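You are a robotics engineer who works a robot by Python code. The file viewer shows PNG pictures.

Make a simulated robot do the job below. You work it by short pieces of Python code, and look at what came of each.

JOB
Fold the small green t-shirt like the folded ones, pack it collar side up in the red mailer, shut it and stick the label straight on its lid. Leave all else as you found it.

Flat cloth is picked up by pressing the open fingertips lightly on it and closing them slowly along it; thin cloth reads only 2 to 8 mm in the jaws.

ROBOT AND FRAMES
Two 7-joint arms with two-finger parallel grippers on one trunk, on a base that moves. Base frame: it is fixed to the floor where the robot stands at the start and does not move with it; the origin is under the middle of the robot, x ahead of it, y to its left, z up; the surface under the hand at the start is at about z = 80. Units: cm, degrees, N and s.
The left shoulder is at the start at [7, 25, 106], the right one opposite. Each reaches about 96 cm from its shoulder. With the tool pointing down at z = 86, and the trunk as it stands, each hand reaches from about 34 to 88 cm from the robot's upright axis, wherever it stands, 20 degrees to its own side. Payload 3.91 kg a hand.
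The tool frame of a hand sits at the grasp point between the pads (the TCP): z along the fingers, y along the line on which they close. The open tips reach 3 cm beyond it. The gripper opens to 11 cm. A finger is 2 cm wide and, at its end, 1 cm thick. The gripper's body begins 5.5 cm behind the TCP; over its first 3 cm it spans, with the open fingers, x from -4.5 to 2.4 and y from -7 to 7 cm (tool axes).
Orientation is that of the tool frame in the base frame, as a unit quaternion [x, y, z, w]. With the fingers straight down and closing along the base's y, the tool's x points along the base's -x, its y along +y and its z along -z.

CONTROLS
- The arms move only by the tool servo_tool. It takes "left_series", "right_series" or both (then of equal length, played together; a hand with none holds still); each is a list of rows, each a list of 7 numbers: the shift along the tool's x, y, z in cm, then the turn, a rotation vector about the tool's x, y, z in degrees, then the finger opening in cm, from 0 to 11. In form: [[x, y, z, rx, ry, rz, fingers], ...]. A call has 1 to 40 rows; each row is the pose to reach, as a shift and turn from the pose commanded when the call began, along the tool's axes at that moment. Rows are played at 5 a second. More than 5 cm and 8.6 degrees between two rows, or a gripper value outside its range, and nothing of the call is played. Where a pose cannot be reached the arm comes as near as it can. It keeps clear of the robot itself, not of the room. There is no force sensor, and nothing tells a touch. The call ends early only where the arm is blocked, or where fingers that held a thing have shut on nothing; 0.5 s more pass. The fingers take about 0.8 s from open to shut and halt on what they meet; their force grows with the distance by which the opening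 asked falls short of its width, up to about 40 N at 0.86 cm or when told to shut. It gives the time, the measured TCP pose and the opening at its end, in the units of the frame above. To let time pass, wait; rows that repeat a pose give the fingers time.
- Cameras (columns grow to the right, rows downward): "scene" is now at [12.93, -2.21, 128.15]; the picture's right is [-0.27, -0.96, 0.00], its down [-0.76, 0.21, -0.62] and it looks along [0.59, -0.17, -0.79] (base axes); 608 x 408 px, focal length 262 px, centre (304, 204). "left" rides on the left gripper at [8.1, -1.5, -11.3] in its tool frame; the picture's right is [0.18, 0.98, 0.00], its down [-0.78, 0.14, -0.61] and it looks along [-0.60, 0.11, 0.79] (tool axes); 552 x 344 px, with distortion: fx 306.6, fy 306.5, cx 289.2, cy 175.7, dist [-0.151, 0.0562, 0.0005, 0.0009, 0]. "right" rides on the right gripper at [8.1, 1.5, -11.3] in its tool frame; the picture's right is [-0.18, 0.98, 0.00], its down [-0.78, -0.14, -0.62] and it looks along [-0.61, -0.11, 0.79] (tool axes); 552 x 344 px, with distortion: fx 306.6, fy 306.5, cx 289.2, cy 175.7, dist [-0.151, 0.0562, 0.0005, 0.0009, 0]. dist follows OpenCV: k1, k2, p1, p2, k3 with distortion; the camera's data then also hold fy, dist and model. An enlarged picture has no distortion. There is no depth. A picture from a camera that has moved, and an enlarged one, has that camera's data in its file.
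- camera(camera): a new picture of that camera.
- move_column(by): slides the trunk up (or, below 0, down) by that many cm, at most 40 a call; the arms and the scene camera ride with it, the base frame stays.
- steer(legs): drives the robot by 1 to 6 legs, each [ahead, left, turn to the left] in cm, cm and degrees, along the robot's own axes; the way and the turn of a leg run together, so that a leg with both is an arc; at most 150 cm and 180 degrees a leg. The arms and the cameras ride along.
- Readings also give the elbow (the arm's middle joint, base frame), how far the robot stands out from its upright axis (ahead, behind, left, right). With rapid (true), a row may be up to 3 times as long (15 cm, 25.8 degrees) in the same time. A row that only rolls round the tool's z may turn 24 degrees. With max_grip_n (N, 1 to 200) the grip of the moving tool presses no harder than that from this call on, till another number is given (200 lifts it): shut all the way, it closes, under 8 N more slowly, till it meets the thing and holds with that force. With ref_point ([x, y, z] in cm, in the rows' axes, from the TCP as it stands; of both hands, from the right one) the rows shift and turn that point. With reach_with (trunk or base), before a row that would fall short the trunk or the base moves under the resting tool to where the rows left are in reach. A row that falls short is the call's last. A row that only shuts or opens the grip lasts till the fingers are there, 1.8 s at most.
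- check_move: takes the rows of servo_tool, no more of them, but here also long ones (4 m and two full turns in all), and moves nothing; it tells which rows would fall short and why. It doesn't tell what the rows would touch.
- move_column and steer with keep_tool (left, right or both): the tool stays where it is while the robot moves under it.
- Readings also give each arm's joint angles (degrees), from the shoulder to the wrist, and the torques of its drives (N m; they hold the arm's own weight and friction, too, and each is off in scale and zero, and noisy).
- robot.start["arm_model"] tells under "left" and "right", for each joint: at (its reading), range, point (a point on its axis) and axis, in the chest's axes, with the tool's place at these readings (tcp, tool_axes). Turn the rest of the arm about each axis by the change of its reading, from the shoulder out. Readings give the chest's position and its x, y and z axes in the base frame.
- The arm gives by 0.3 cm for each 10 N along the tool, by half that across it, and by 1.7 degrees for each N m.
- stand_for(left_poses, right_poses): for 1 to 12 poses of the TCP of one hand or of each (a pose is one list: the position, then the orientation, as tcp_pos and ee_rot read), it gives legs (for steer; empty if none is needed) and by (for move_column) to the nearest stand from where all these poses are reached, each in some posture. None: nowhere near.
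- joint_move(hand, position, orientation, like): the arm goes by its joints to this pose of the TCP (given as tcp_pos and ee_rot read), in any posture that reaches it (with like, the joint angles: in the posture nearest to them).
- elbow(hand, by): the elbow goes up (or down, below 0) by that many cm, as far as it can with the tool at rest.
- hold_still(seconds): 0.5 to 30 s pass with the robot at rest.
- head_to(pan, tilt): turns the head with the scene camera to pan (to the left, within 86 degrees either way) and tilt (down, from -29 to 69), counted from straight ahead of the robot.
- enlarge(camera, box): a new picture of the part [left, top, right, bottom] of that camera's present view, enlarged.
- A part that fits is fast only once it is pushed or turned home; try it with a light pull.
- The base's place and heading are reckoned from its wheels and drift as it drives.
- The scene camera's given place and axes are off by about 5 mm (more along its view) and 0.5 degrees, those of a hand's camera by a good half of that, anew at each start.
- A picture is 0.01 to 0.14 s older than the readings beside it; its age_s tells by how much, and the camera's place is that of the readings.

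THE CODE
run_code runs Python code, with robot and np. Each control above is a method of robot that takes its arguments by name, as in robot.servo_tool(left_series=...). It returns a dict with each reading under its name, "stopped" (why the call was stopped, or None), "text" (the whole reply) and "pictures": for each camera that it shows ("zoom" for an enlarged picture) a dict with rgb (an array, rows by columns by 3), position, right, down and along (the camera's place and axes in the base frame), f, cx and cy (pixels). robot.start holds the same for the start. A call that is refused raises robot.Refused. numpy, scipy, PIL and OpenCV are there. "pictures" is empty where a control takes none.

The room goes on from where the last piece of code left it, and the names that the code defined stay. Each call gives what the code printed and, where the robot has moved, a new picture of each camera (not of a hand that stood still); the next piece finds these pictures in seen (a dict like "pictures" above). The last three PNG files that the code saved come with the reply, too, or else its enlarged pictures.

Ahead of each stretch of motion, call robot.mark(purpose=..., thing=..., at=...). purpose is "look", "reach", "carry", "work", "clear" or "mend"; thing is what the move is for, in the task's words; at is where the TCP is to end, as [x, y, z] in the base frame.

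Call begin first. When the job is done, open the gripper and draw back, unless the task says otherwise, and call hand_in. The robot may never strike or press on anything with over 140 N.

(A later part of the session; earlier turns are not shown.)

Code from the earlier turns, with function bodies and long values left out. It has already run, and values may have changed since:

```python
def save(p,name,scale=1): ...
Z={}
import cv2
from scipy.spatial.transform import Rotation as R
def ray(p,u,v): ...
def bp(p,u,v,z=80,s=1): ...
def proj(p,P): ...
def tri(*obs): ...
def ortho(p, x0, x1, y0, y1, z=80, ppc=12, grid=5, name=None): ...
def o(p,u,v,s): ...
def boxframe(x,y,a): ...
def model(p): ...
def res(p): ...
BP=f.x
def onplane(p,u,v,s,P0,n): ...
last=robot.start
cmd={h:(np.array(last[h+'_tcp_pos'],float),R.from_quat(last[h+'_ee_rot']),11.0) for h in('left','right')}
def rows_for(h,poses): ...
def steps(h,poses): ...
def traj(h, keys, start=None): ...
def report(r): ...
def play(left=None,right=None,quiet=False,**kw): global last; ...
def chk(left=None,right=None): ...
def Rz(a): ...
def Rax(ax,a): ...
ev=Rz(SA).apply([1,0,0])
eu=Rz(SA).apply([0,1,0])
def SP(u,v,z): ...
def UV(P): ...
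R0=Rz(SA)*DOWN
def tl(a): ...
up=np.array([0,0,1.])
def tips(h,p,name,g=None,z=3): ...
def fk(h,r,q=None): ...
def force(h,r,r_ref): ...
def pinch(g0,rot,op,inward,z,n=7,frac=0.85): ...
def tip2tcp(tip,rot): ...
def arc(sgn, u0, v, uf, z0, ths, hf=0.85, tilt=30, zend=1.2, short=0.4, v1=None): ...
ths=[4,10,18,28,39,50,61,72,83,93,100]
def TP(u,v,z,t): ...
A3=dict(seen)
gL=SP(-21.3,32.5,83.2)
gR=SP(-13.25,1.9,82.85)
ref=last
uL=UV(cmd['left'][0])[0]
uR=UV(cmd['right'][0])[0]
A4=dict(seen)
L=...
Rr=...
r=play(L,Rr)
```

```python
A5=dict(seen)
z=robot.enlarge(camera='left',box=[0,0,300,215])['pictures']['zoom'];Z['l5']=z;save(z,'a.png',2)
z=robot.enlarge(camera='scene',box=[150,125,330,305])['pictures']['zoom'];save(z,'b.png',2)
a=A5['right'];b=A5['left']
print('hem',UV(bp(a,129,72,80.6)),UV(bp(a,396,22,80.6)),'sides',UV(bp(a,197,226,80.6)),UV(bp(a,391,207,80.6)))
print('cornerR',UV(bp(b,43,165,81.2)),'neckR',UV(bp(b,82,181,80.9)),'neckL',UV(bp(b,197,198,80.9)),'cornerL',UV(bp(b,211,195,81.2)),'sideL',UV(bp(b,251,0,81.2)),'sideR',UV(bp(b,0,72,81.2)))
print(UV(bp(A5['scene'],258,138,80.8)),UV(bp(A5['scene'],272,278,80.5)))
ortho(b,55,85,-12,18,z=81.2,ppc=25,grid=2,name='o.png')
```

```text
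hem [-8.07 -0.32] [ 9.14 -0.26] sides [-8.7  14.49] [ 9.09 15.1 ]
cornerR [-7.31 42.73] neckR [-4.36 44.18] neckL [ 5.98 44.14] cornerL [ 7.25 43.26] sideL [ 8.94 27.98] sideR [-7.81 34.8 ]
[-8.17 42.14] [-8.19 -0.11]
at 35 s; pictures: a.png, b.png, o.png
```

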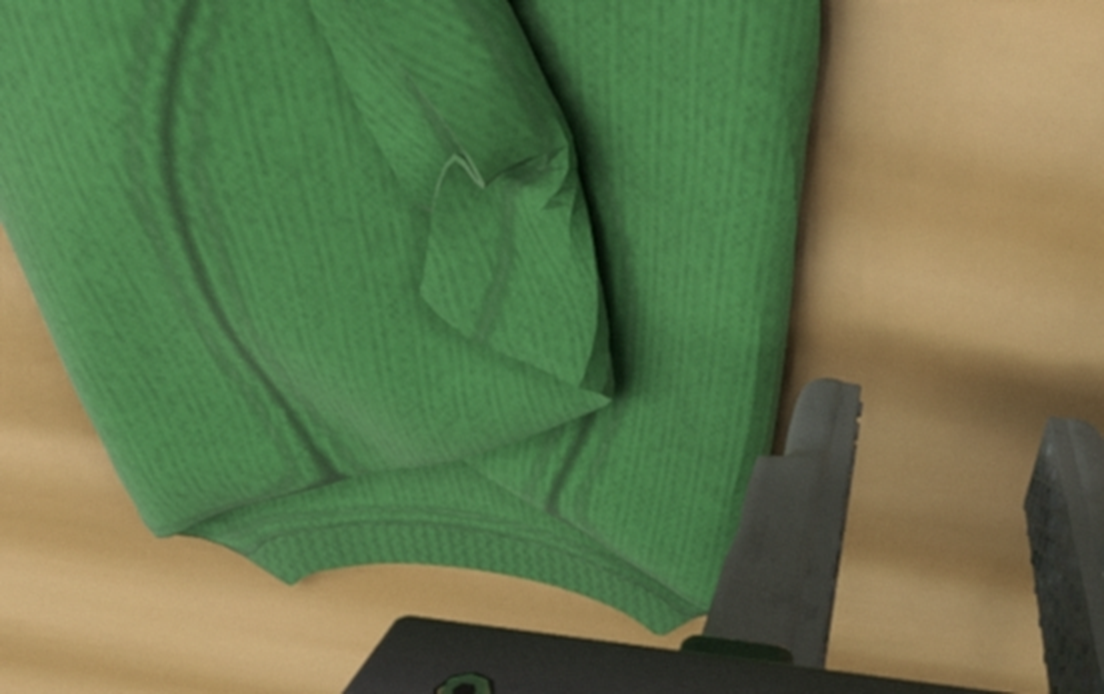

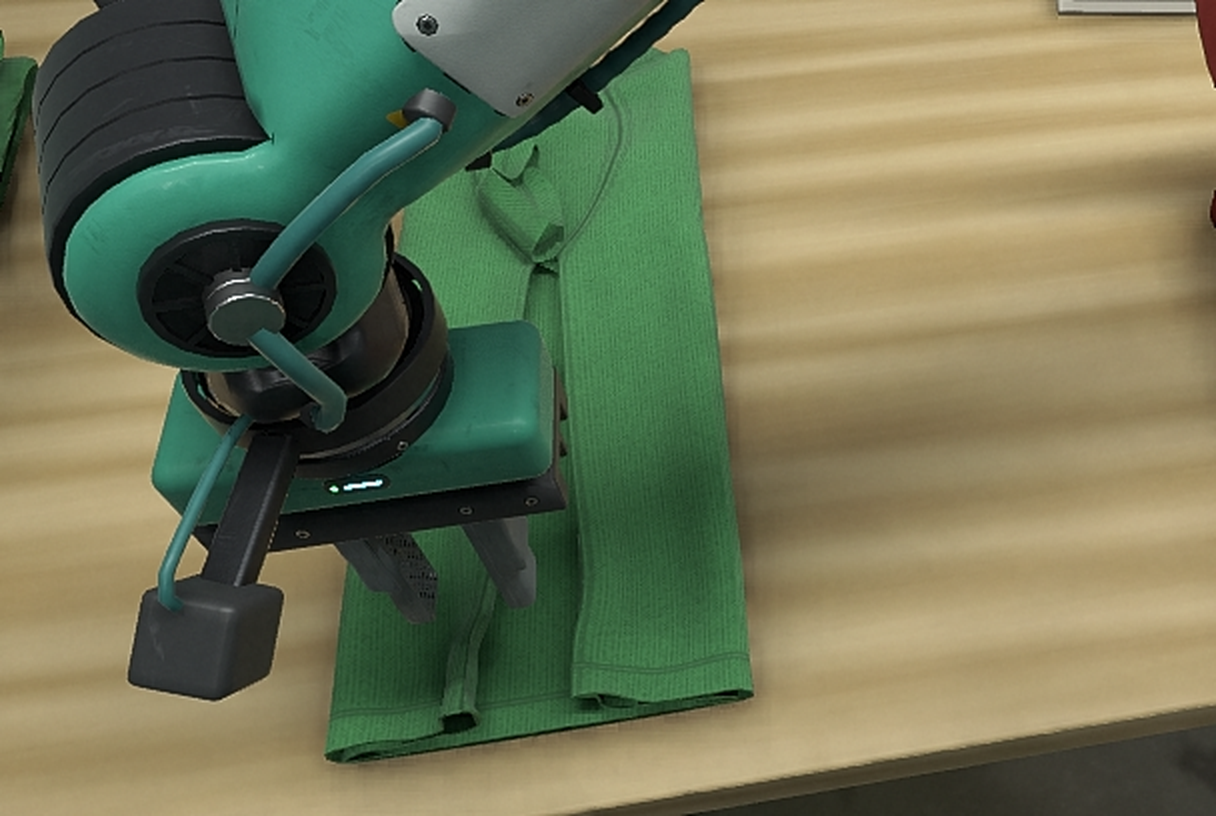

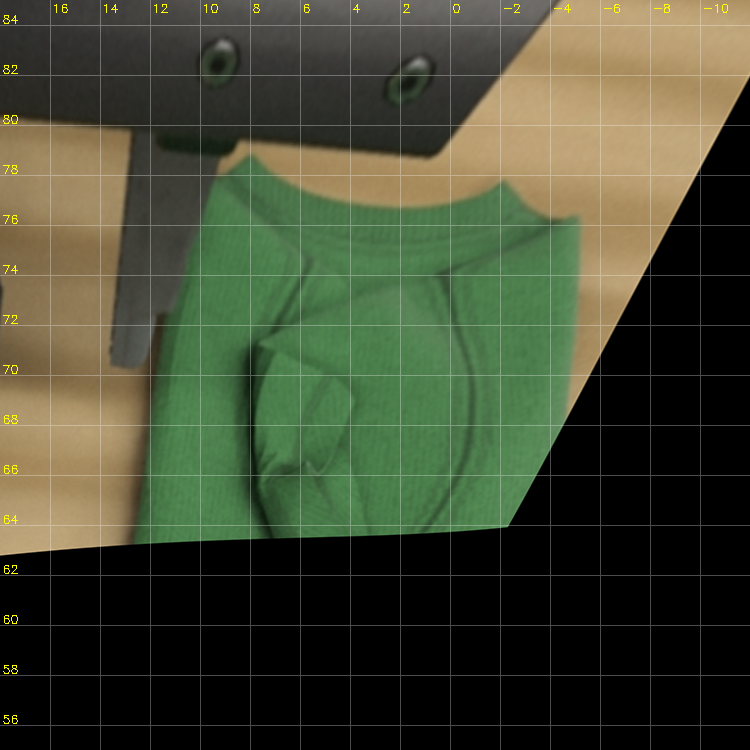

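```python
def HR(yaw,lean=0,pitch=0):
    # yaw about up from the default; lean + : body to the left (+u); pitch + : body toward me (-v)
    return Rax(eu,-pitch)*Rax(ev,-lean)*Rz(yaw)*R0
print(HR(0,20,0).apply([0,0,-1]),HR(0,0,20).apply([0,0,-1]))
def TQ(u,v,z,rot): return tip2tcp(SP(u,v,z),rot),rot
for lean in(15,20,25):
    print('lean',lean)
    Ls=[(*TQ(8,40.8,86,HR(90,lean)),3.6),(*TQ(6.0,40.8,81,HR(90,lean)),3.6),(*TQ(6.2,21,96,HR(90,lean,12)),0),(*TQ(6.2,4,83,HR(90,lean,25)),0),(*TQ(6.2,-3,82.5,HR(90,lean,0)),3)]
    Rs=[(*TQ(-12,30,90,HR(-90,-lean)),3.6),(*TQ(-6.0,40.8,81,HR(-90,-lean)),3.6),(*TQ(-6.0,21,96,HR(-90,-lean,12)),0),(*TQ(-6.0,4,83,HR(-90,-lean,25)),0),(*TQ(-6.0,-3,82.5,HR(-90,-lean,0)),3)]
    chk(Ls,Rs)
```

```text
[0.04 0.34 0.94] [-0.34  0.04  0.94]
lean 15
left hand would fall short: row 4, 5 (row 4: joint 4 at its end (1 is at the shoulder); short by 3.6 cm and 2.0 degrees; the last pose is in reach with the trunk moved by 10.0 cm; with reach_with the robot looks for a place from which the rows are in reach)
lean 20
left hand would fall short: row 4, 5 (row 4: joint 4 at its end (1 is at the shoulder); short by 3.5 cm and 2.0 degrees; the last pose is in reach with the trunk moved by 10.0 cm; with reach_with the robot looks for a place from which the rows are in reach)
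lean 25
left hand would fall short: row 4, 5 (row 4: joint 4 at its end (1 is at the shoulder); short by 3.2 cm and 2.0 degrees; the last pose is in reach with the trunk moved by 10.0 cm; with reach_with the robot looks for a place from which the rows are in reach)
at 35 s; pictures: scene
```

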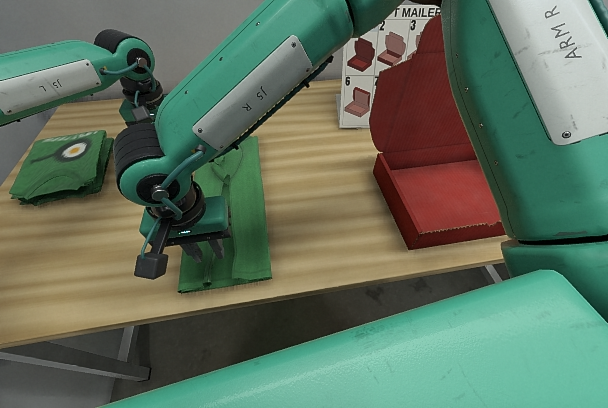

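```python
def camaxes(h):
    s=1 if h=='left' else -1
    rt=np.array([0.18*s,0.98,0]);dn=np.array([-0.78,0.14*s,-0.61]);al=np.array([-0.6,0.11*s,0.79])
    return np.array([8.1,-1.5*s,-11.3]),np.array([rt,dn,al])
def boxpts(lo,hi,n=(2,2,2)):
    g=np.meshgrid(*[np.linspace(a,b,k) for a,b,k in zip(lo,hi,n)],indexing='ij');return np.stack([x.ravel() for x in g],1)
def handparts(h,g,dense=False):
    c,A=camaxes(h);N=lambda lo,hi:boxpts(lo,hi,[max(2,int(abs(b-a)/0.7)+1) for a,b in zip(lo,hi)] if dense else (2,2,2))
    parts=dict(f1=N([-1,g/2,-5.5],[1,g/2+1.2,3]),f2=N([-1,-g/2-1.2,-5.5],[1,-g/2,3]),body=N([-2.4,-6.6,-10.3],[2.4,6.6,-5.5]),back=N([-4.5,-3,-10.3],[-2.4,3,-6.5]),
      cam=N([-1.6,-1.6,-3.2],[1.6,1.6,0])@A+c)
    a=np.linspace(0,2*np.pi,24,endpoint=False)
    parts['wrist']=np.array([[3.9*np.cos(t),3.9*np.sin(t),z] for z in np.linspace(-10.3,-14,5 if dense else 2) for t in a])
    return parts
def overlay(p,h,r,s=2):
    im=cv2.resize(p['rgb'],None,fx=s,fy=s,interpolation=cv2.INTER_CUBIC)
    P=np.array(r[h+'_tcp_pos']);q=R.from_quat(r[h+'_ee_rot'])
    for k,v in handparts(h,r[h+'_opening']).items():
        uv=(proj(p,q.apply(v)+P)*s).astype(np.int32);cv2.polylines(im,[cv2.convexHull(uv)],True,(255,255,0),1)
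    return im
z=robot.enlarge(camera='scene',box=[90,110,300,300])['pictures']['zoom']
im=overlay(z,'right',last);pts,axs,_=fk('right',last)
for u in proj(z,pts[4:])*2: cv2.circle(im,tuple(u.astype(int)),5,(255,0,0),2)
save(im,'a.png');print(pts,z['f'])
save(overlay(Z['lid'],'right',robot.start),'b.png')
```

```text
[[  7.07 -17.23 106.1 ]
 [  7.07 -24.79 106.11]
 [ 17.5  -25.06 112.05]
 [ 42.23 -23.81 125.27]
 [ 41.96 -12.98 120.11]
 [ 37.65   8.53 107.77]
 [ 37.66   8.51 102.27]] 562.2
at 35 s; pictures: a.png, b.png
```

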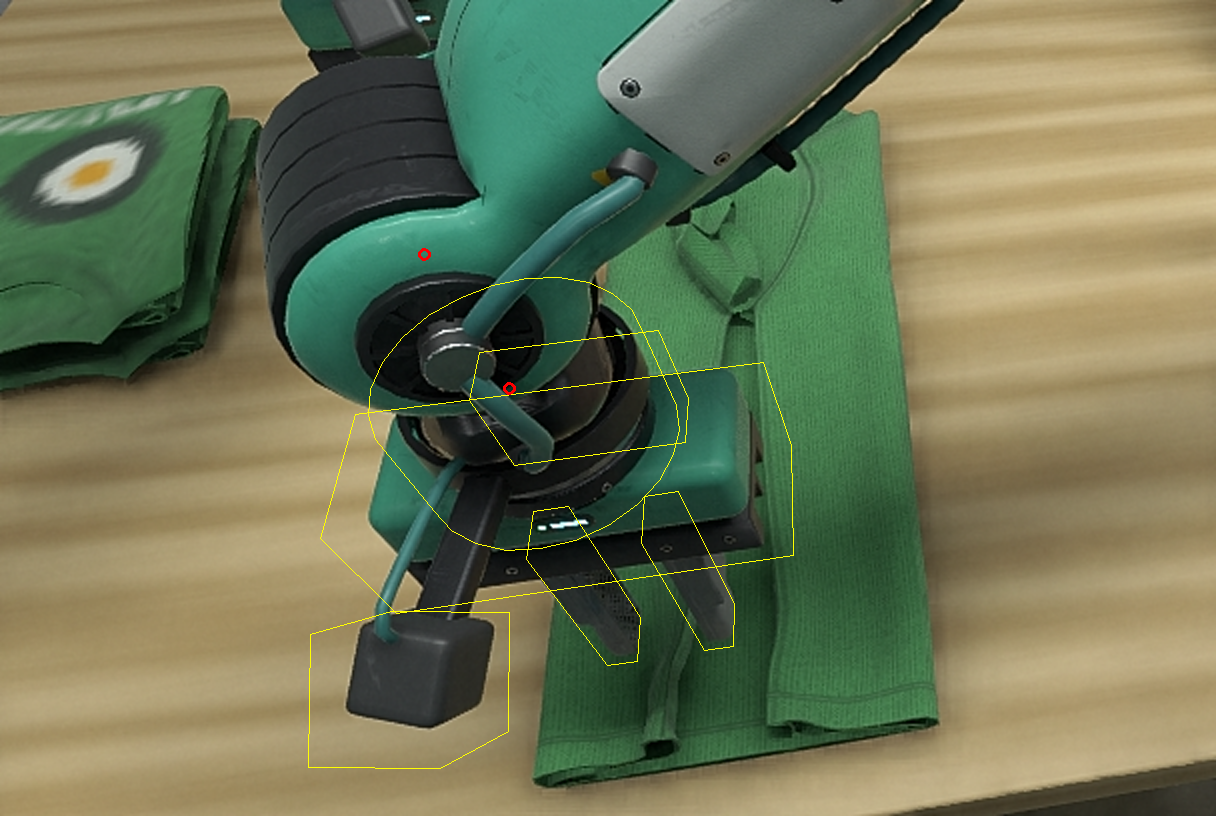

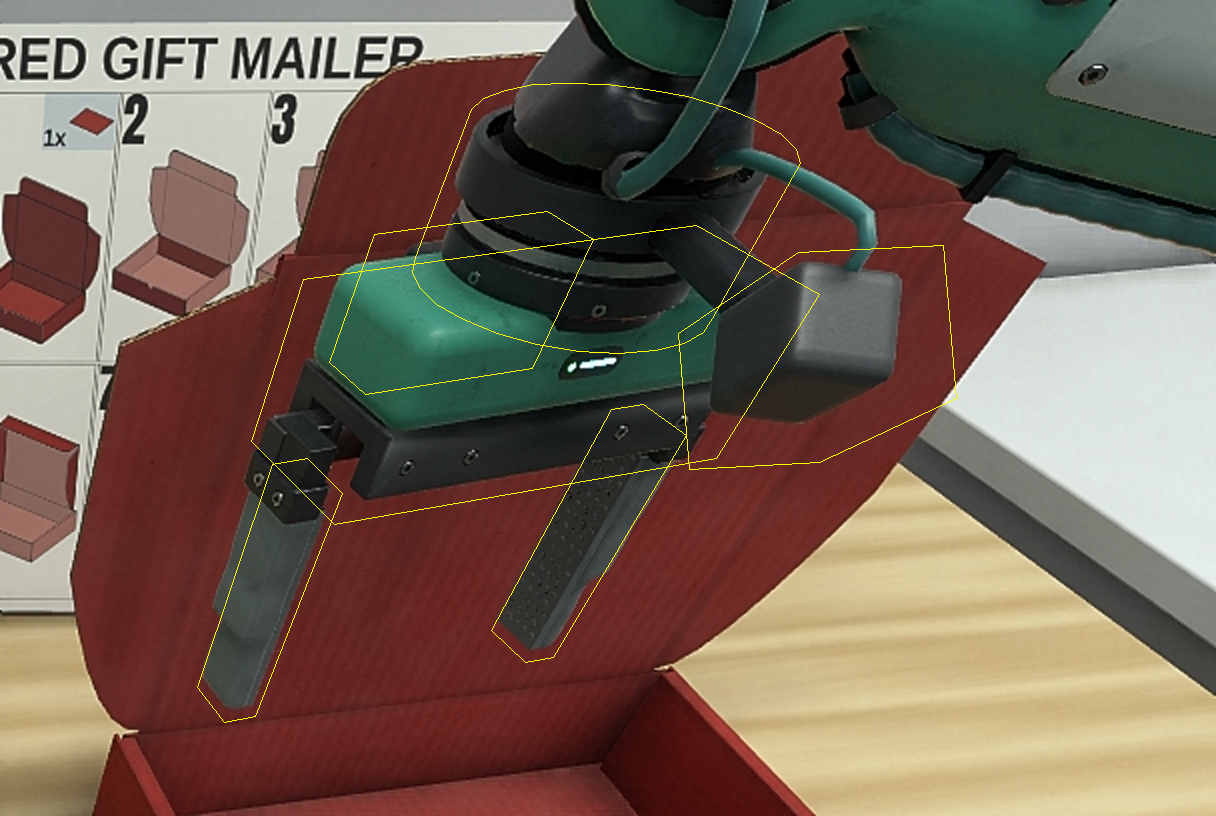

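```python
from scipy.spatial import cKDTree
def handparts(h,g,dense=False):
    c,A=camaxes(h);N=lambda lo,hi:boxpts(lo,hi,[max(2,int(abs(b-a)/0.6)+1) for a,b in zip(lo,hi)] if dense else (2,2,2))
    parts=dict(f1=N([-1,g/2,-5.5],[1,g/2+1.1,3]),f2=N([-1,-g/2-1.1,-5.5],[1,-g/2,3]),body=N([-2.4,-6.0,-10.0],[2.4,6.0,-5.5]),back=N([-4.5,-3,-10.3],[-2.4,3,-6.5]),
      cam=N([-1.2,-1.2,-2.5],[1.2,1.2,0])@A+c,stalk=N([3,-1.5,-13.5],[8,1.5,-11.5]))
    a=np.linspace(0,2*np.pi,32,endpoint=False)
    parts['wrist']=np.array([[3.7*np.cos(t),3.7*np.sin(t),z] for z in np.linspace(-10.3,-16,9 if dense else 2) for t in a])
    parts['ball']=np.array([[5.8*np.cos(t)*np.cos(e),5.8*np.sin(t)*np.cos(e),-19.2+5.8*np.sin(e)] for e in np.linspace(-1.3,1.3,11) for t in a])
    return parts
def cloud(h,pose):
    P,q,g=pose;d=handparts(h,g,True);return q.apply(np.vstack(list(d.values())))+P,sum([[k]*len(v) for k,v in d.items()],[])
def gap(pl,pr):
    a,na=cloud('left',pl);b,nb=cloud('right',pr);d,i=cKDTree(a).query(b);j=d.argmin();return round(d[j],2),na[i[j]],nb[j]
for yl,yr in((90,-90),(80,-100),(75,-105),(100,-80),(105,-75)):
  for lean in(8,12,15,18,21):
    print(yl,yr,lean,gap((*TQ(6.2,40.8,81,HR(yl,lean)),3.6),(*TQ(-6.0,40.8,81,HR(yr,-lean)),3.6)))
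```

```text
90 -90 8 (np.float64(0.01), 'cam', 'cam')
90 -90 12 (np.float64(0.02), 'cam', 'cam')
90 -90 15 (np.float64(0.06), 'cam', 'cam')
90 -90 18 (np.float64(1.35), 'cam', 'cam')
90 -90 21 (np.float64(3.26), 'cam', 'cam')
80 -100 8 (np.float64(0.21), 'stalk', 'stalk')
80 -100 12 (np.float64(0.42), 'cam', 'stalk')
80 -100 15 (np.float64(1.24), 'cam', 'cam')
80 -100 18 (np.float64(2.15), 'cam', 'cam')
80 -100 21 (np.float64(3.83), 'cam', 'cam')
75 -105 8 (np.float64(0.15), 'cam', 'stalk')
75 -105 12 (np.float64(0.46), 'cam', 'stalk')
75 -105 15 (np.float64(2.13), 'cam', 'stalk')
75 -105 18 (np.float64(3.69), 'cam', 'cam')
75 -105 21 (np.float64(4.94), 'cam', 'cam')
100 -80 8 (np.float64(0.21), 'stalk', 'stalk')
100 -80 12 (np.float64(0.42), 'stalk', 'cam')
100 -80 15 (np.float64(1.24), 'cam', 'cam')
100 -80 18 (np.float64(2.15), 'cam', 'cam')
100 -80 21 (np.float64(3.83), 'cam', 'cam')
105 -75 8 (np.float64(0.15), 'stalk', 'cam')
105 -75 12 (np.float64(0.46), 'stalk', 'cam')
105 -75 15 (np.float64(2.13), 'stalk', 'cam')
105 -75 18 (np.float64(3.69), 'cam', 'cam')
105 -75 21 (np.float64(4.94), 'cam', 'cam')
at 35 s; pictures: none, as the robot has not moved
```

```python
labelpts=np.array([[80.28+0.41*s+t,11.46+7.7*s,87.8+0.1*t] for s in np.linspace(0,1,20) for t in np.linspace(0,10,25)]+[[82.5+t,y,88.0] for y in np.linspace(9,21,25) for t in np.linspace(0,8,12)])
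lt=cKDTree(labelpts)
for yl,yr,ll,lr in((90,-90,20,20),(75,-105,15,16),(75,-105,12,20),(75,-100,12,21),(80,-100,12,24),(70,-105,12,18),(72,-105,10,21)):
    pl=(*TQ(6.0,40.5,80.7,HR(yl,ll)),3.8);pr=(*TQ(-6.0,40.5,80.3,HR(yr,-lr)),3.8)
    print(yl,yr,ll,lr,gap(pl,pr),'label %.2f'%lt.query(cloud('left',pl)[0])[0].min())
```

```text
90 -90 20 20 (np.float64(2.46), 'cam', 'cam') label 0.09
75 -105 15 16 (np.float64(2.32), 'cam', 'stalk') label 0.81
75 -105 12 20 (np.float64(2.41), 'cam', 'stalk') label 1.01
75 -100 12 21 (np.float64(2.25), 'cam', 'cam') label 1.01
80 -100 12 24 (np.float64(2.05), 'cam', 'cam') label 0.88
70 -105 12 18 (np.float64(2.26), 'cam', 'stalk') label 1.12
72 -105 10 21 (np.float64(2.18), 'cam', 'stalk') label 1.14
at 35 s; pictures: none, as the robot has not moved
```

```python
rotL=HR(75,12);rotR=HR(-105,-21)
robot.mark(purpose='reach',thing='small green t-shirt, both shoulders',at=list(map(float,TQ(5.9,40.5,80.6,rotL)[0])))
r=robot.move_column(by=14,keep_tool='both');last=r;print(r['text'])
def sync(h=None):
    for k in([h] if h else ('left','right')):
        cmd[k]=(np.array(last[k+'_tcp_pos'],float),R.from_quat(last[k+'_ee_rot']),cmd[k][2])
report(r)
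L=traj('left',[(10,*TQ(9.5,36.5,85.5,HR(45,9)),3.8),(10,*TQ(5.9,40.5,82.8,rotL),3.8)])
Rr=traj('right',[(10,*TQ(-7.5,24,88,HR(-55,-13)),3.8),(10,*TQ(-5.6,40.2,82.6,rotR),3.8)])
print(steps('left',L),steps('right',Rr),min(gap(a,b)[0] for a,b in zip(L,Rr)),min(lt.query(cloud('left',a)[0])[0].min() for a in L))
chk(L,Rr)
```

```text
time: 37.8
left_tcp_pos: [68.92, 15.22, 89.01]
left_ee_rot: [0.051, 0.999, -0.002, -0.001]
left_opening: 3.32
left_joint angles: [88.6, 26.1, -105.4, 75.6, -87.2, 73.9, -136.5]
left_joint torques: [25.74, 0.0, 7.64, -0.29, 0.06, 0.08, -0.09]
left_elbow: [43.7, 40.91, 118.39]
right_tcp_pos: [38.09, 8.37, 88.5]
right_ee_rot: [0.05, 0.999, -0.001, 0.001]
right_opening: 2.67
right_joint angles: [108.9, -6.1, -125.1, 111.3, -83.4, 49.6, -65.2]
right_joint torques: [29.03, 3.55, 7.84, -1.36, -0.02, -0.04, 0.07]
right_elbow: [44.81, -19.1, 131.6]
trunk travel left (down, up): [-63.5, 30.5]
robot x, y, heading: [-0.26, 0.1, 0.1]
stands out: [74.0, 29.0, 49.0, 31.0]
chest position: [0.53, 0.11, 119.81]
chest axes: [[1.0, 0.0, -0.0044], [0.0, 1.0, -0.001], [0.0044, 0.001, 1.0]]
head pan, tilt: [-15.6, 51.6]
left pos [68.92 15.22 89.01] err [-0.11  0.08  0.01] rot err 0.3 open 3.32 elbow [43.7, 40.91, 118.39] 
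   q [88.6, 26.1, -105.4, 75.6, -87.2, 73.9, -136.5] tau [25.74, 0.0, 7.64, -0.29, 0.06, 0.08, -0.09]
right pos [38.09  8.37 88.5 ] err [-0.07  0.1   0.  ] rot err 0.2 open 2.67 elbow [44.81, -19.1, 131.6] 
   q [108.9, -6.1, -125.1, 111.3, -83.4, 49.6, -65.2] tau [29.03, 3.55, 7.84, -1.36, -0.02, -0.04, 0.07]
t 37.8 stopped None chest [0.53, 0.11, 119.81] [-0.26, 0.1, 0.1]
(np.float64(0.7483554315082076), np.float64(5.514581868813287)) (np.float64(2.792240781724895), np.float64(6.697941919489465)) 0.72 2.698617194689868
every row is in reach
at 38 s; pictures: scene
```

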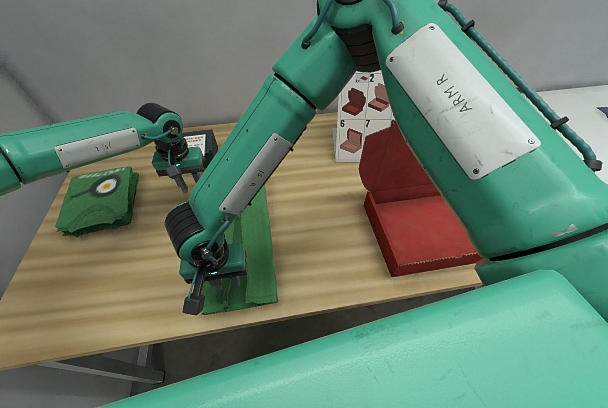

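```python
O,ex,ey=boxframe(*BP[:3]);BW,BD,BH=BP[3:6]
def BX(d,w,z): return O+ex*d+ey*w+np.array([0,0,z-80.])
lidpts=np.array([BX(BD,w,z) for w in np.linspace(-19.7,19.7,41) for z in np.linspace(86.4,114.4,29) if abs(w)<14 or z<107.5])
lidT=cKDTree(lidpts)
def armgap(h,r,T=None):
    T=T or lidT;pts,_,_=fk(h,r);s=np.linspace(0,1,25)[:,None]
    return 'upper %.1f fore %.1f'%(T.query(pts[1]+s*(pts[3]-pts[1]))[0].min()-7,T.query(pts[3]+s*(pts[5]-pts[3]))[0].min()-5.5)
L=traj('left',[(10,*TQ(9.5,36.5,85.5,HR(45,9)),3.8),(6,*TQ(7.3,39.7,83.8,HR(68,12)),3.8),(4,*TQ(5.9,40.5,82.8,rotL),3.8)])
Rr=traj('right',[(10,*TQ(-8.5,27,88,HR(-60,-13)),3.8),(6,*TQ(-8.5,38.5,85,HR(-98,-21)),3.8),(4,*TQ(-5.6,40.2,82.6,rotR),3.8)])
print(steps('left',L),steps('right',Rr),min(gap(a,b)[0] for a,b in zip(L,Rr)))
r=play(L[:11],Rr[:11]);print(armgap('right',r))
```

```text
(np.float64(0.7933184260052744), np.float64(5.4091945492618025)) (np.float64(3.122014866135589), np.float64(7.757481535684769)) 2.13
left pos [72.11 12.48 88.38] err [-0.13  0.    0.07] rot err 0.5 open 3.92 elbow [44.51, 38.72, 116.4] 
   q [85.0, 22.8, -101.4, 65.7, -80.7, 70.4, -96.3] tau [26.01, -0.02, 7.46, 0.04, 0.15, -0.11, -0.11]
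right pos [62.44 -5.53 90.82] err [-0.1   0.13  0.05] rot err 0.1 open 3.89 elbow [44.3, -37.21, 128.29] 
   q [104.2, 20.0, -127.2, 89.9, -66.8, 45.8, -51.4] tau [35.56, -1.44, 8.97, -2.81, 0.01, -0.26, 0.04]
t 41.3 stopped None chest [0.58, 0.03, 120.05] [-0.26, 0.1, 0.1]
upper 9.8 fore 4.6
at 41 s; pictures: scene, right, left
```

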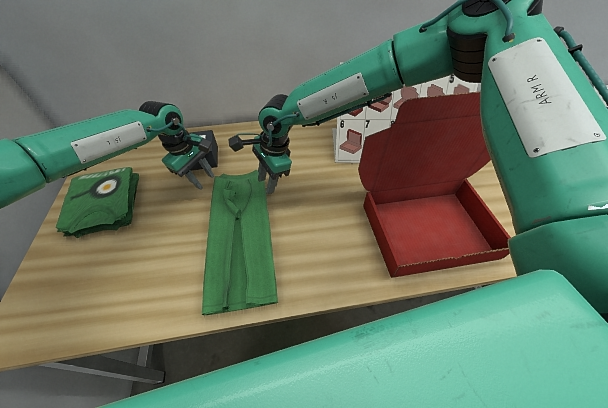

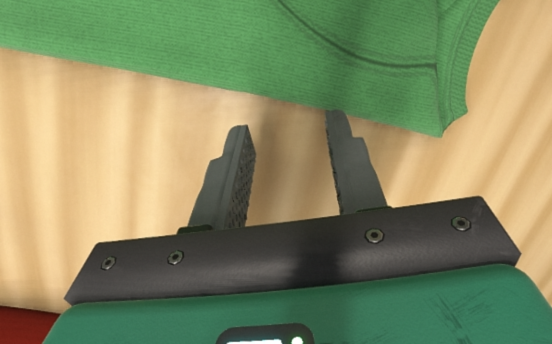

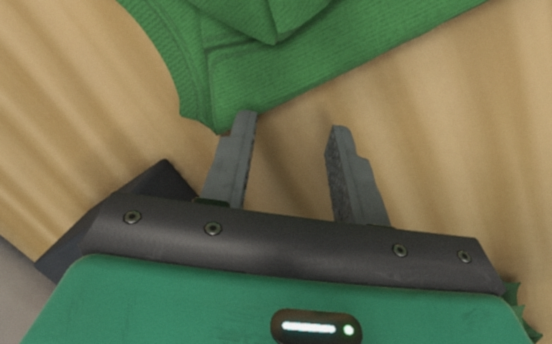

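```python
A6=dict(seen)
a=A6['right'];b=A6['left']
print('R corner',UV(bp(a,440,138,80.6)),'neck',UV(bp(a,467,112,80.4)),'side',UV(bp(a,330,110,80.6)),UV(bp(a,0,47,80.6)))
print('L corner',UV(bp(b,220,135,81.1)),'neck',UV(bp(b,181,116,80.9)),'side',UV(bp(b,258,111,81.1)),UV(bp(b,486,0,81.1)))
z=robot.enlarge(camera='scene',box=[165,160,320,325])['pictures']['zoom'];ortho(z,30,84,-12,22,z=80.7,ppc=18,name='o.png')
z=robot.enlarge(camera='scene',box=[325,60,490,175])['pictures']['zoom'];save(z,'a.png',1.8)
z=robot.enlarge(camera='scene',box=[350,165,530,285])['pictures']['zoom'];Z['box2']=z;save(z,'b.png',1.8)
```

```text
R corner [-8.14 42.43] neck [-5.51 44.03] side [-8.06 32.64] [-8.37  7.92]
L corner [ 8.33 42.39] neck [ 5.78 44.13] side [ 8.21 39.05] [ 8.84 23.95]
at 41 s; pictures: o.png, a.png, b.png
```

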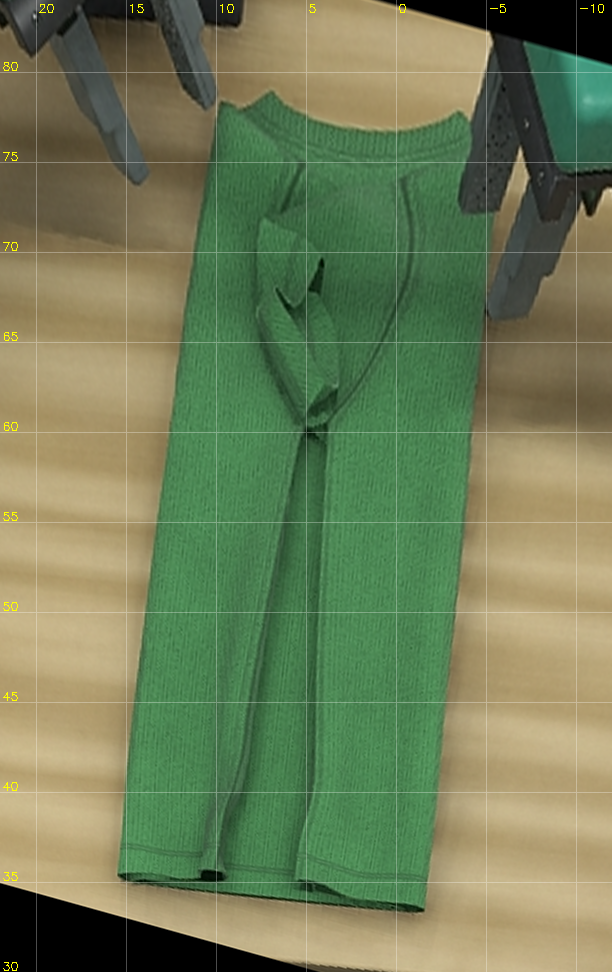

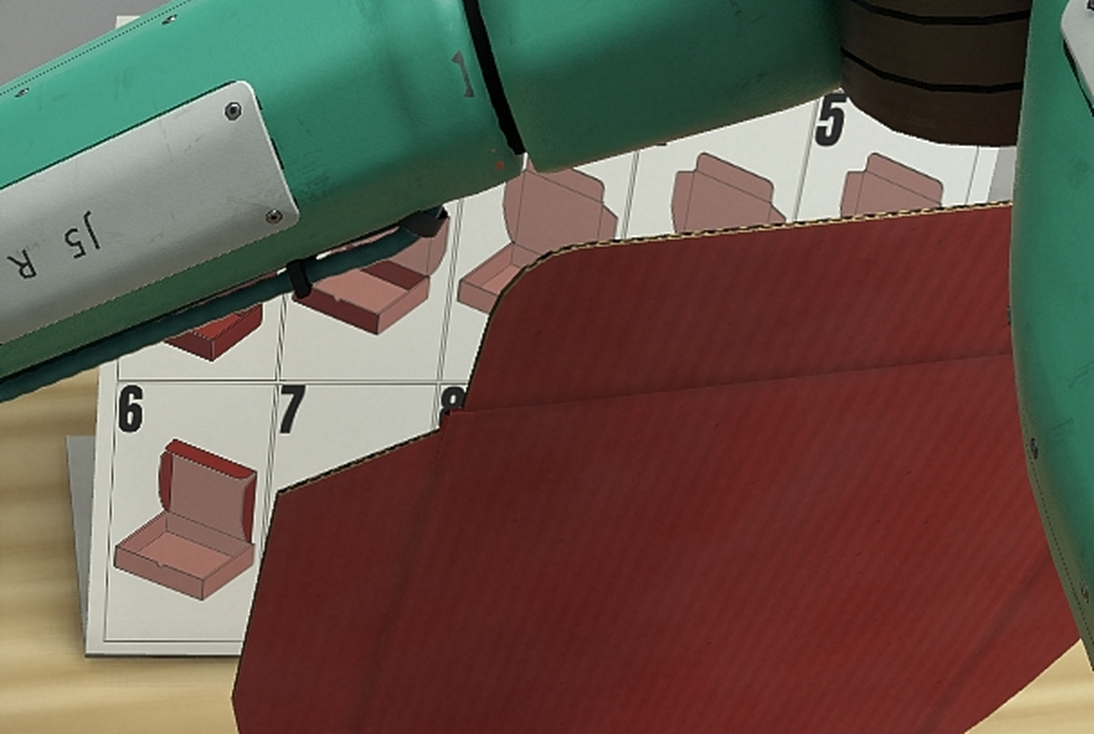

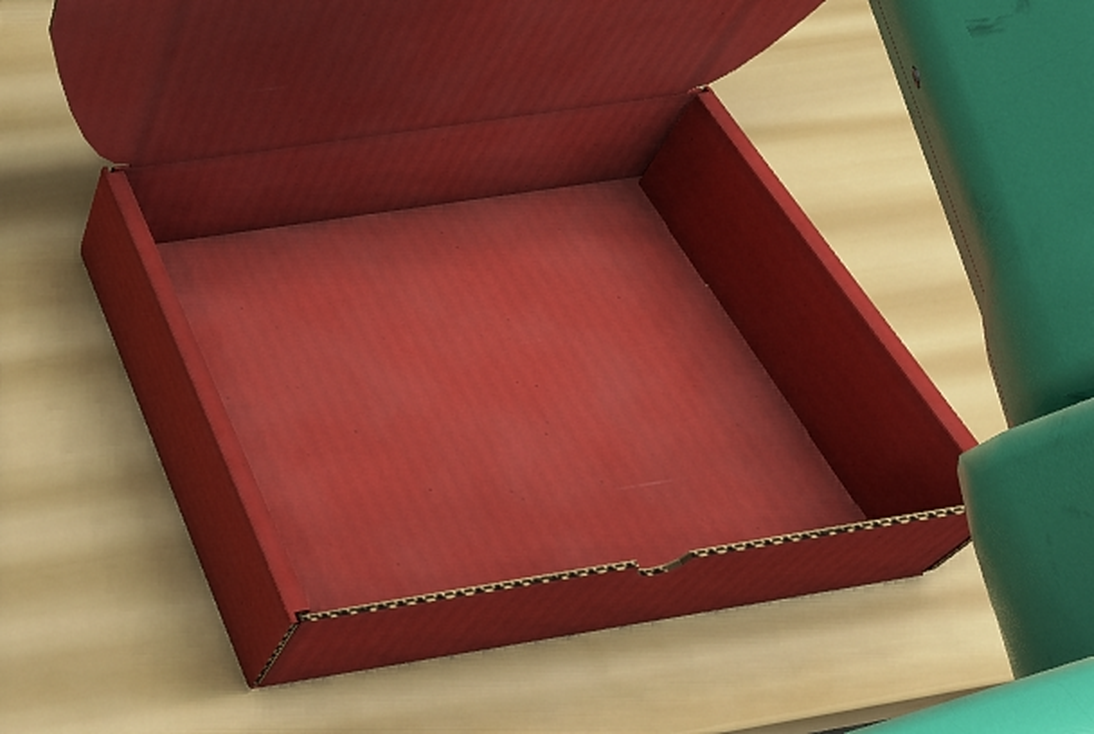

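```python
ref=last
L=traj('left',[(5,*TQ(7.3,39.7,83.8,HR(68,12)),3.8),(4,*TQ(5.9,40.3,82.3,rotL),3.8),(4,*TQ(5.9,40.3,80.5,rotL),3.8)])
Rr=traj('right',[(5,*TQ(-8.5,38.5,85,HR(-98,-21)),3.8),(4,*TQ(-6.0,40.1,82.3,rotR),3.8),(4,*TQ(-5.7,40.1,80.5,rotR),3.8)])
print(steps('left',L),steps('right',Rr),min(gap(a,b)[0] for a,b in zip(L,Rr)))
r=play(L,Rr);print(armgap('right',r));print(force('left',r,ref),force('right',r,ref))
```

```text
(np.float64(0.8650463868486491), np.float64(4.627347655344403)) (np.float64(2.4521105077837215), np.float64(8.21512700461423)) 2.16
left pos [75.11  9.05 83.99] err [-0.12  0.06  0.56] rot err 0.5 open 3.62 elbow [45.7, 32.69, 113.11] 
   q [80.2, 13.9, -100.6, 50.2, -77.9, 68.4, -77.7] tau [22.42, -0.84, 3.58, -0.32, -0.3, -0.51, -0.26]
right pos [73.5  -4.12 83.47] err [-0.16  0.1   0.17] rot err 0.3 open 3.78 elbow [46.51, -31.31, 118.4] 
   q [89.1, 11.5, -123.2, 57.5, -52.2, 47.5, -38.5] tau [39.52, -1.38, 7.33, -3.4, 0.09, -0.15, 0.04]
t 44.5 stopped None chest [0.45, -0.02, 120.06] [-0.26, 0.1, 0.1]
upper 2.1 fore 0.7
[-2.8   1.19  8.07] [ 1.21  2.28 -4.83]
at 45 s; pictures: scene, right, left
```

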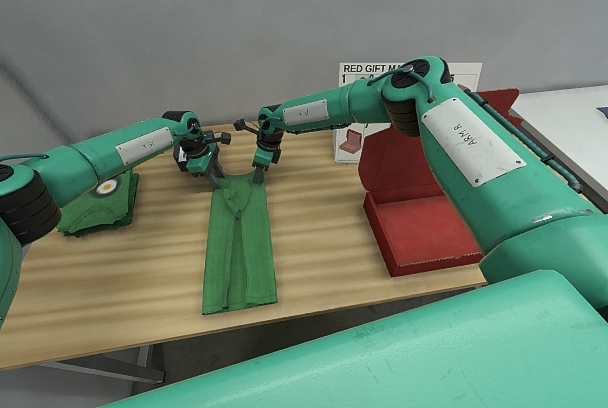

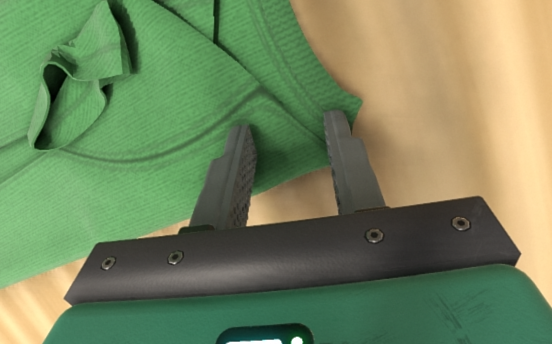

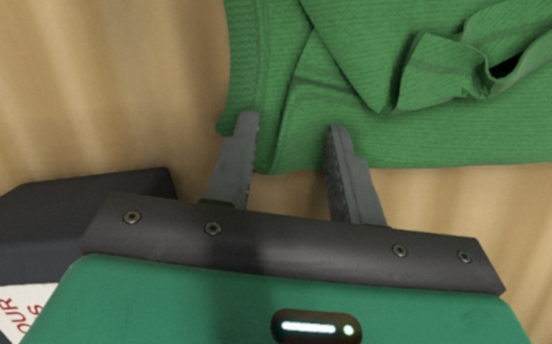

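```python
robot.mark(purpose='work',thing='small green t-shirt: fold the collar end down to the hem',at=list(map(float,SP(6,4,85))))
dirn=Rz(-15).apply(-ev)
L=pinch(cmd['left'][0],rotL,3.8,dirn,cmd['left'][0][2],n=7,frac=0.8);Rr=pinch(cmd['right'][0],rotR,3.8,dirn,cmd['right'][0][2]-0.35,n=7,frac=0.8)
r=play(L,Rr)
def tipof(h): return cmd[h][0]+3*cmd[h][1].apply([0,0,1])
print(UV(tipof('left')),UV(tipof('right')))
def halfarc(ths,v0=38.9,vf=21.6,hf=0.85):
    L=[];Rr=[]
    for th in ths:
        s=th/180;t=np.radians(th);rr=v0-vf;v=vf+rr*np.cos(t);z=hf*rr*np.sin(t)+2.0*s;k=min(1,th/110)
        L.append((*TQ(6.25+0.4*s,v,80.8+z,HR(75+15*k*0,12+4*k,22*s)),0))
        Rr.append((*TQ(-5.35-0.3*s,v-0.1,80.6+z,HR(-105,-21+3*k,22*s)),0))
    return L,Rr
L,Rr=halfarc([3,8,15,23,32,41,50,59,68,77,85,91])
print(min(gap(a,b)[0] for a,b in zip(L,Rr)),min(lt.query(cloud('left',a)[0])[0].min() for a in L))
if min(r['left_opening'],r['right_opening'])>0.15: r=play(L,Rr);print(armgap('right',r))
```

```text
left pos [73.92  9.47 83.92] err [-0.04 -0.01  0.49] rot err 0.2 open 0.24 elbow [45.32, 34.5, 113.3] 
   q [80.5, 16.6, -101.1, 55.4, -79.0, 66.9, -75.1] tau [22.33, 1.03, 3.88, 0.34, -0.1, 0.16, -0.17]
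right pos [72.36 -3.69 83.32] err [-0.03  0.04  0.37] rot err 0.3 open 0.59 elbow [46.5, -31.8, 118.9] 
   q [89.9, 12.1, -124.0, 60.9, -53.2, 45.5, -36.3] tau [35.39, -1.49, 6.06, -1.78, 0.06, 0.09, 0.07]
t 51.5 stopped None chest [0.48, -0.03, 120.05] [-0.26, 0.1, 0.1]
[ 6.25 38.99] [-5.35 38.79]
2.26 2.07706672178177
left pos [55.73 11.82 99.41] err [-0.11  0.1   0.06] rot err 0.5 open 0.24 elbow [37.6, 50.6, 123.39] 
   q [97.1, 42.6, -102.3, 112.7, -91.1, 62.6, -42.0] tau [20.28, -1.11, 8.85, -0.65, -0.03, -0.34, -0.19]
right pos [54.28 -1.72 99.24] err [-0.07  0.18  0.13] rot err 0.2 open 0.19 elbow [41.2, -38.1, 136.09] 
   q [117.0, 21.5, -126.3, 112.3, -87.3, 39.3, 16.4] tau [30.42, -1.48, 8.65, -3.25, -0.22, -0.37, 0.02]
t 54.5 stopped None chest [0.52, 0.06, 119.94] [-0.26, 0.1, 0.1]
upper 18.1 fore 13.1
at 55 s; pictures: scene, right, left
```

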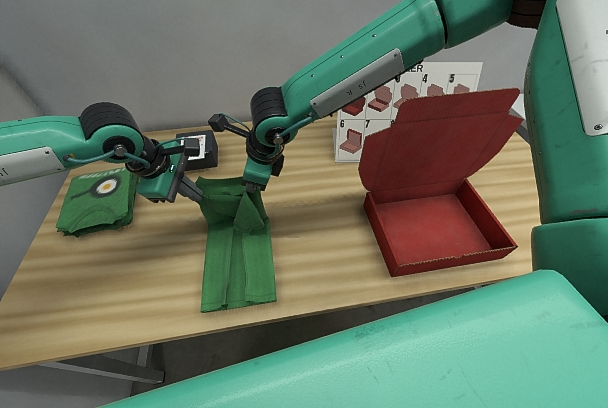

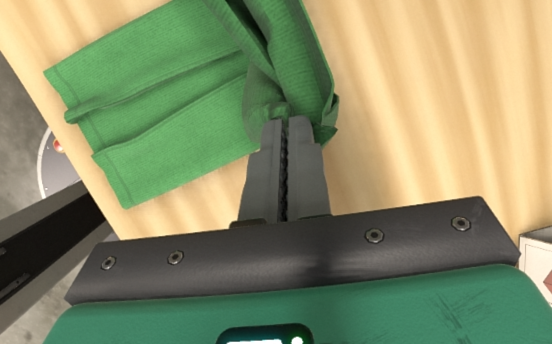

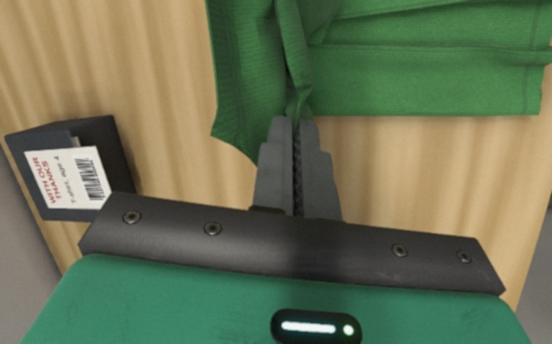

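```python
A7=dict(seen)
z=robot.enlarge(camera='scene',box=[160,150,320,320])['pictures']['zoom'];Z['s7']=z;save(z,'a.png',2.2)
z=robot.enlarge(camera='left',box=[170,0,400,190])['pictures']['zoom'];save(z,'b.png',1.8)
z=robot.enlarge(camera='right',box=[170,0,400,190])['pictures']['zoom'];save(z,'c.png',1.8)
print(UV(bp(A7['right'],43,71,80.5)),UV(bp(A7['right'],124,209,80.5)),UV(bp(A7['left'],541,114,81)))
```

```text
[ 9.16 -0.17] [-7.89 -0.33] [9.14 0.1 ]
at 56 s; pictures: a.png, b.png, c.png
```

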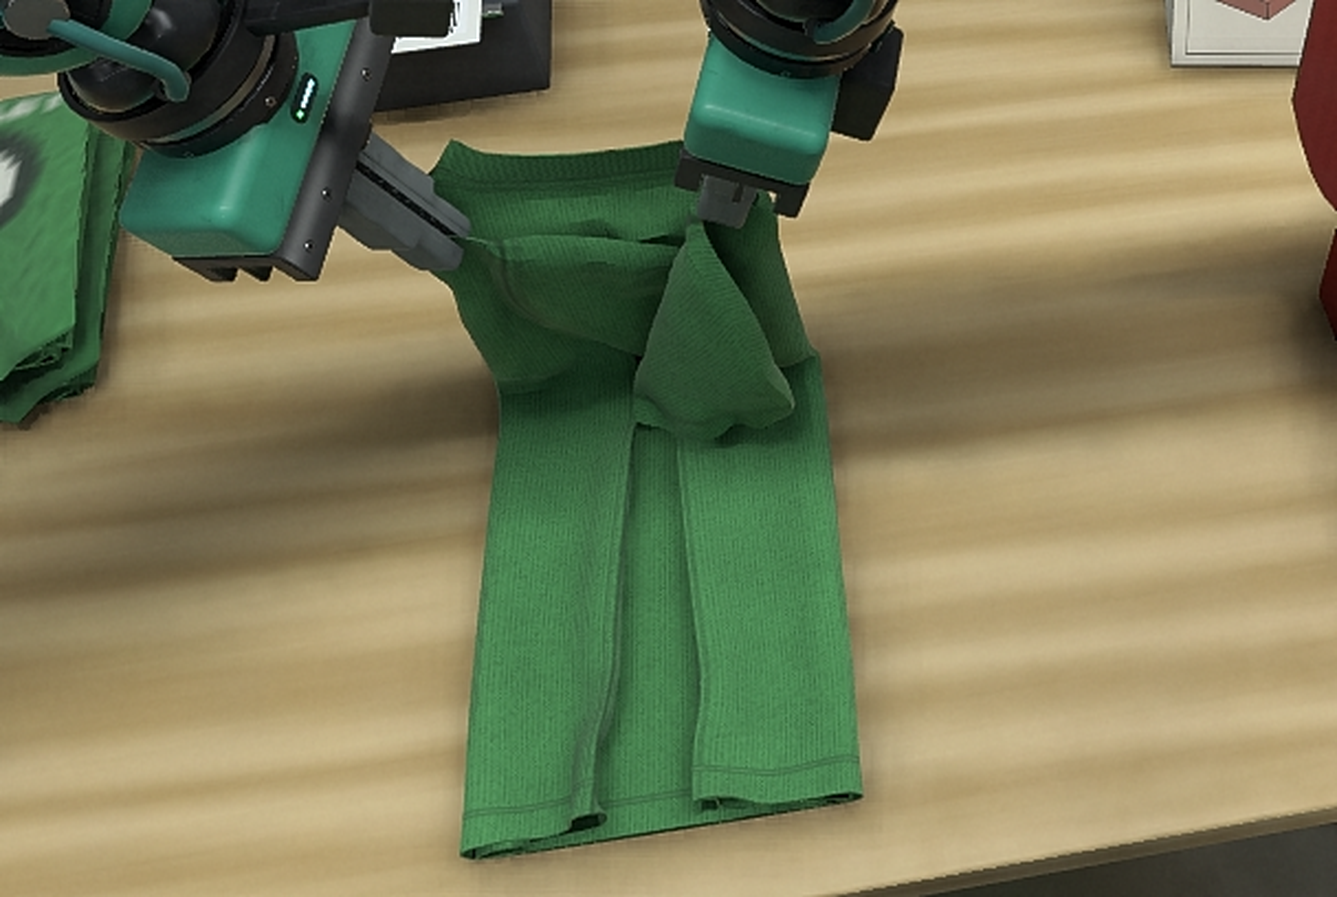

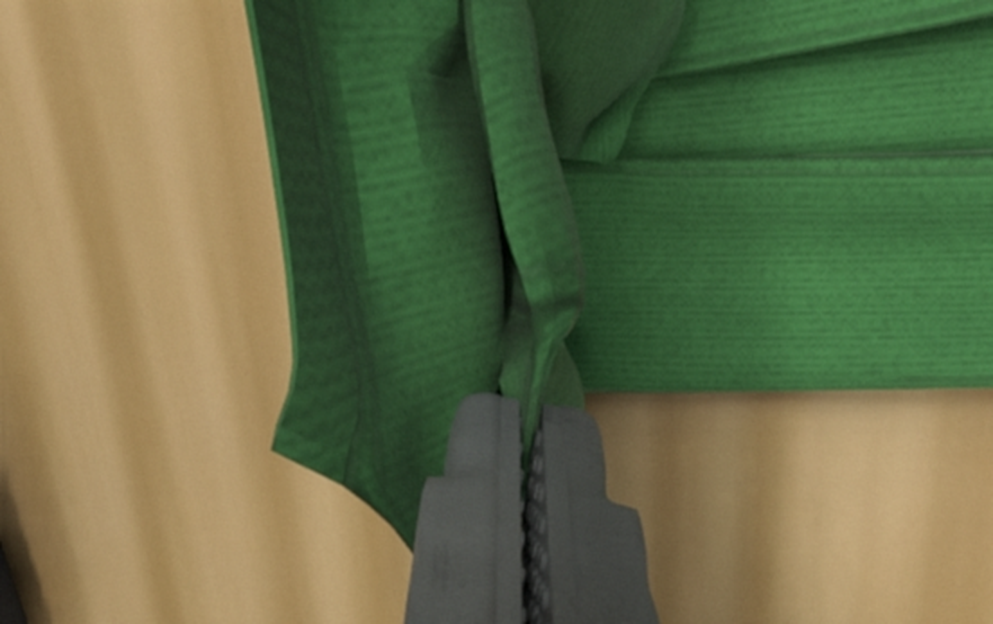

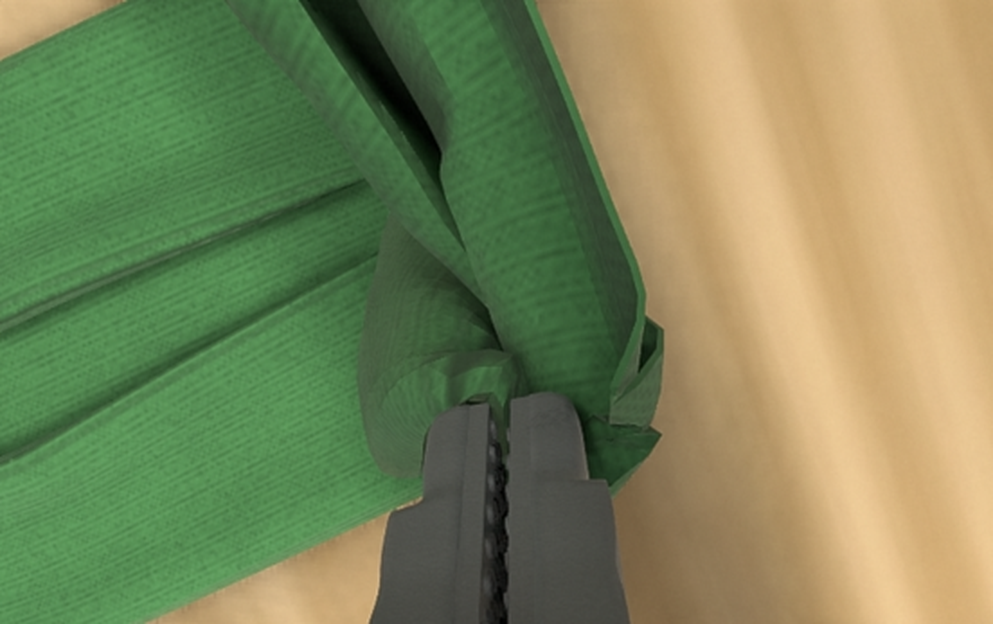

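```python
for pit in(42,36,30):
    L=traj('left',[(6,*TQ(6.65,11.5,93.0,HR(77,17,pit*0.65)),0),(8,*TQ(6.9,5.0,84.0,HR(80,19,pit)),0)])
    Rr=traj('right',[(6,*TQ(-5.3,11.4,92.7,HR(-103,-19,pit*0.65)),0),(8,*TQ(-5.1,4.9,83.7,HR(-100,-19,pit)),0)])
    L2=[(*TQ(6.9,0,85,HR(80,19,pit)),3)];R2=[(*TQ(-5.1,0,85,HR(-100,-19,pit)),3)]
    print(pit,min(gap(a,b)[0] for a,b in zip(L,Rr)),cloud('left',L[-1])[0][:,2].min());chk(L+L2,Rr+R2)
```

```text
42 2.38 83.10684868524704
left hand would fall short: row 15 (row 15: joint 4, 5 at its end (1 is at the shoulder); short by 4.2 cm and 0.0 degrees; the last pose is in reach with the trunk moved by 5.0 cm; with reach_with the robot looks for a place from which the rows are in reach)
36 2.39 83.15562719043217
left hand would fall short: row 15 (row 15: joint 4, 5 at its end (1 is at the shoulder); short by 3.9 cm and 0.0 degrees; the last pose is in reach with the trunk moved by 5.0 cm; with reach_with the robot looks for a place from which the rows are in reach)
30 2.4 83.21365682081529
left hand would fall short: row 15 (row 15: joint 4 at its end (1 is at the shoulder); short by 3.2 cm and 0.0 degrees; the last pose is in reach with the trunk moved by 5.0 cm; with reach_with the robot looks for a place from which the rows are in reach)
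at 56 s; pictures: scene
```

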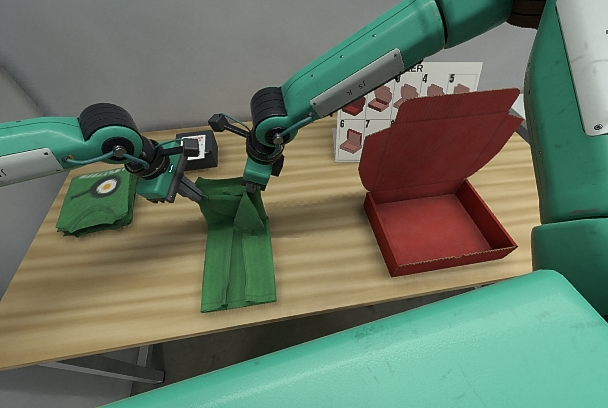

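```python
pit=40
L=traj('left',[(6,*TQ(6.65,11.5,93.0,HR(77,17,pit*0.65)),0),(8,*TQ(6.9,5.0,84.0,HR(80,19,pit)),0)])
Rr=traj('right',[(6,*TQ(-5.3,11.4,92.7,HR(-103,-19,pit*0.65)),0),(8,*TQ(-5.1,4.9,83.7,HR(-100,-19,pit)),0)])
r=play(L,Rr)
z=robot.enlarge(camera='scene',box=[160,200,320,330])['pictures']['zoom'];Z['s8']=z;save(z,'a.png',2)
```

```text
left pos [38.23 14.24 86.32] err [-0.21  0.09  0.15] rot err 0.3 open 0.24 elbow [7.4, 51.1, 89.71] 
   q [-2.2, 42.5, -36.3, 142.8, -163.9, 68.8, -54.5] tau [4.1, 6.29, 2.31, 8.03, -0.37, -0.73, -0.05]
right pos [36.75  0.39 85.97] err [-0.16  0.11  0.1 ] rot err 0.4 open 0.19 elbow [47.0, -25.61, 120.39] 
   q [92.5, 3.0, -134.5, 134.6, -160.3, 83.7, 72.4] tau [25.37, -0.76, 5.44, 2.74, -0.69, 0.26, 0.14]
t 60.0 stopped None chest [0.31, 0.1, 119.99] [-0.26, 0.1, 0.1]
at 60 s; pictures: scene, right, left, a.png
```

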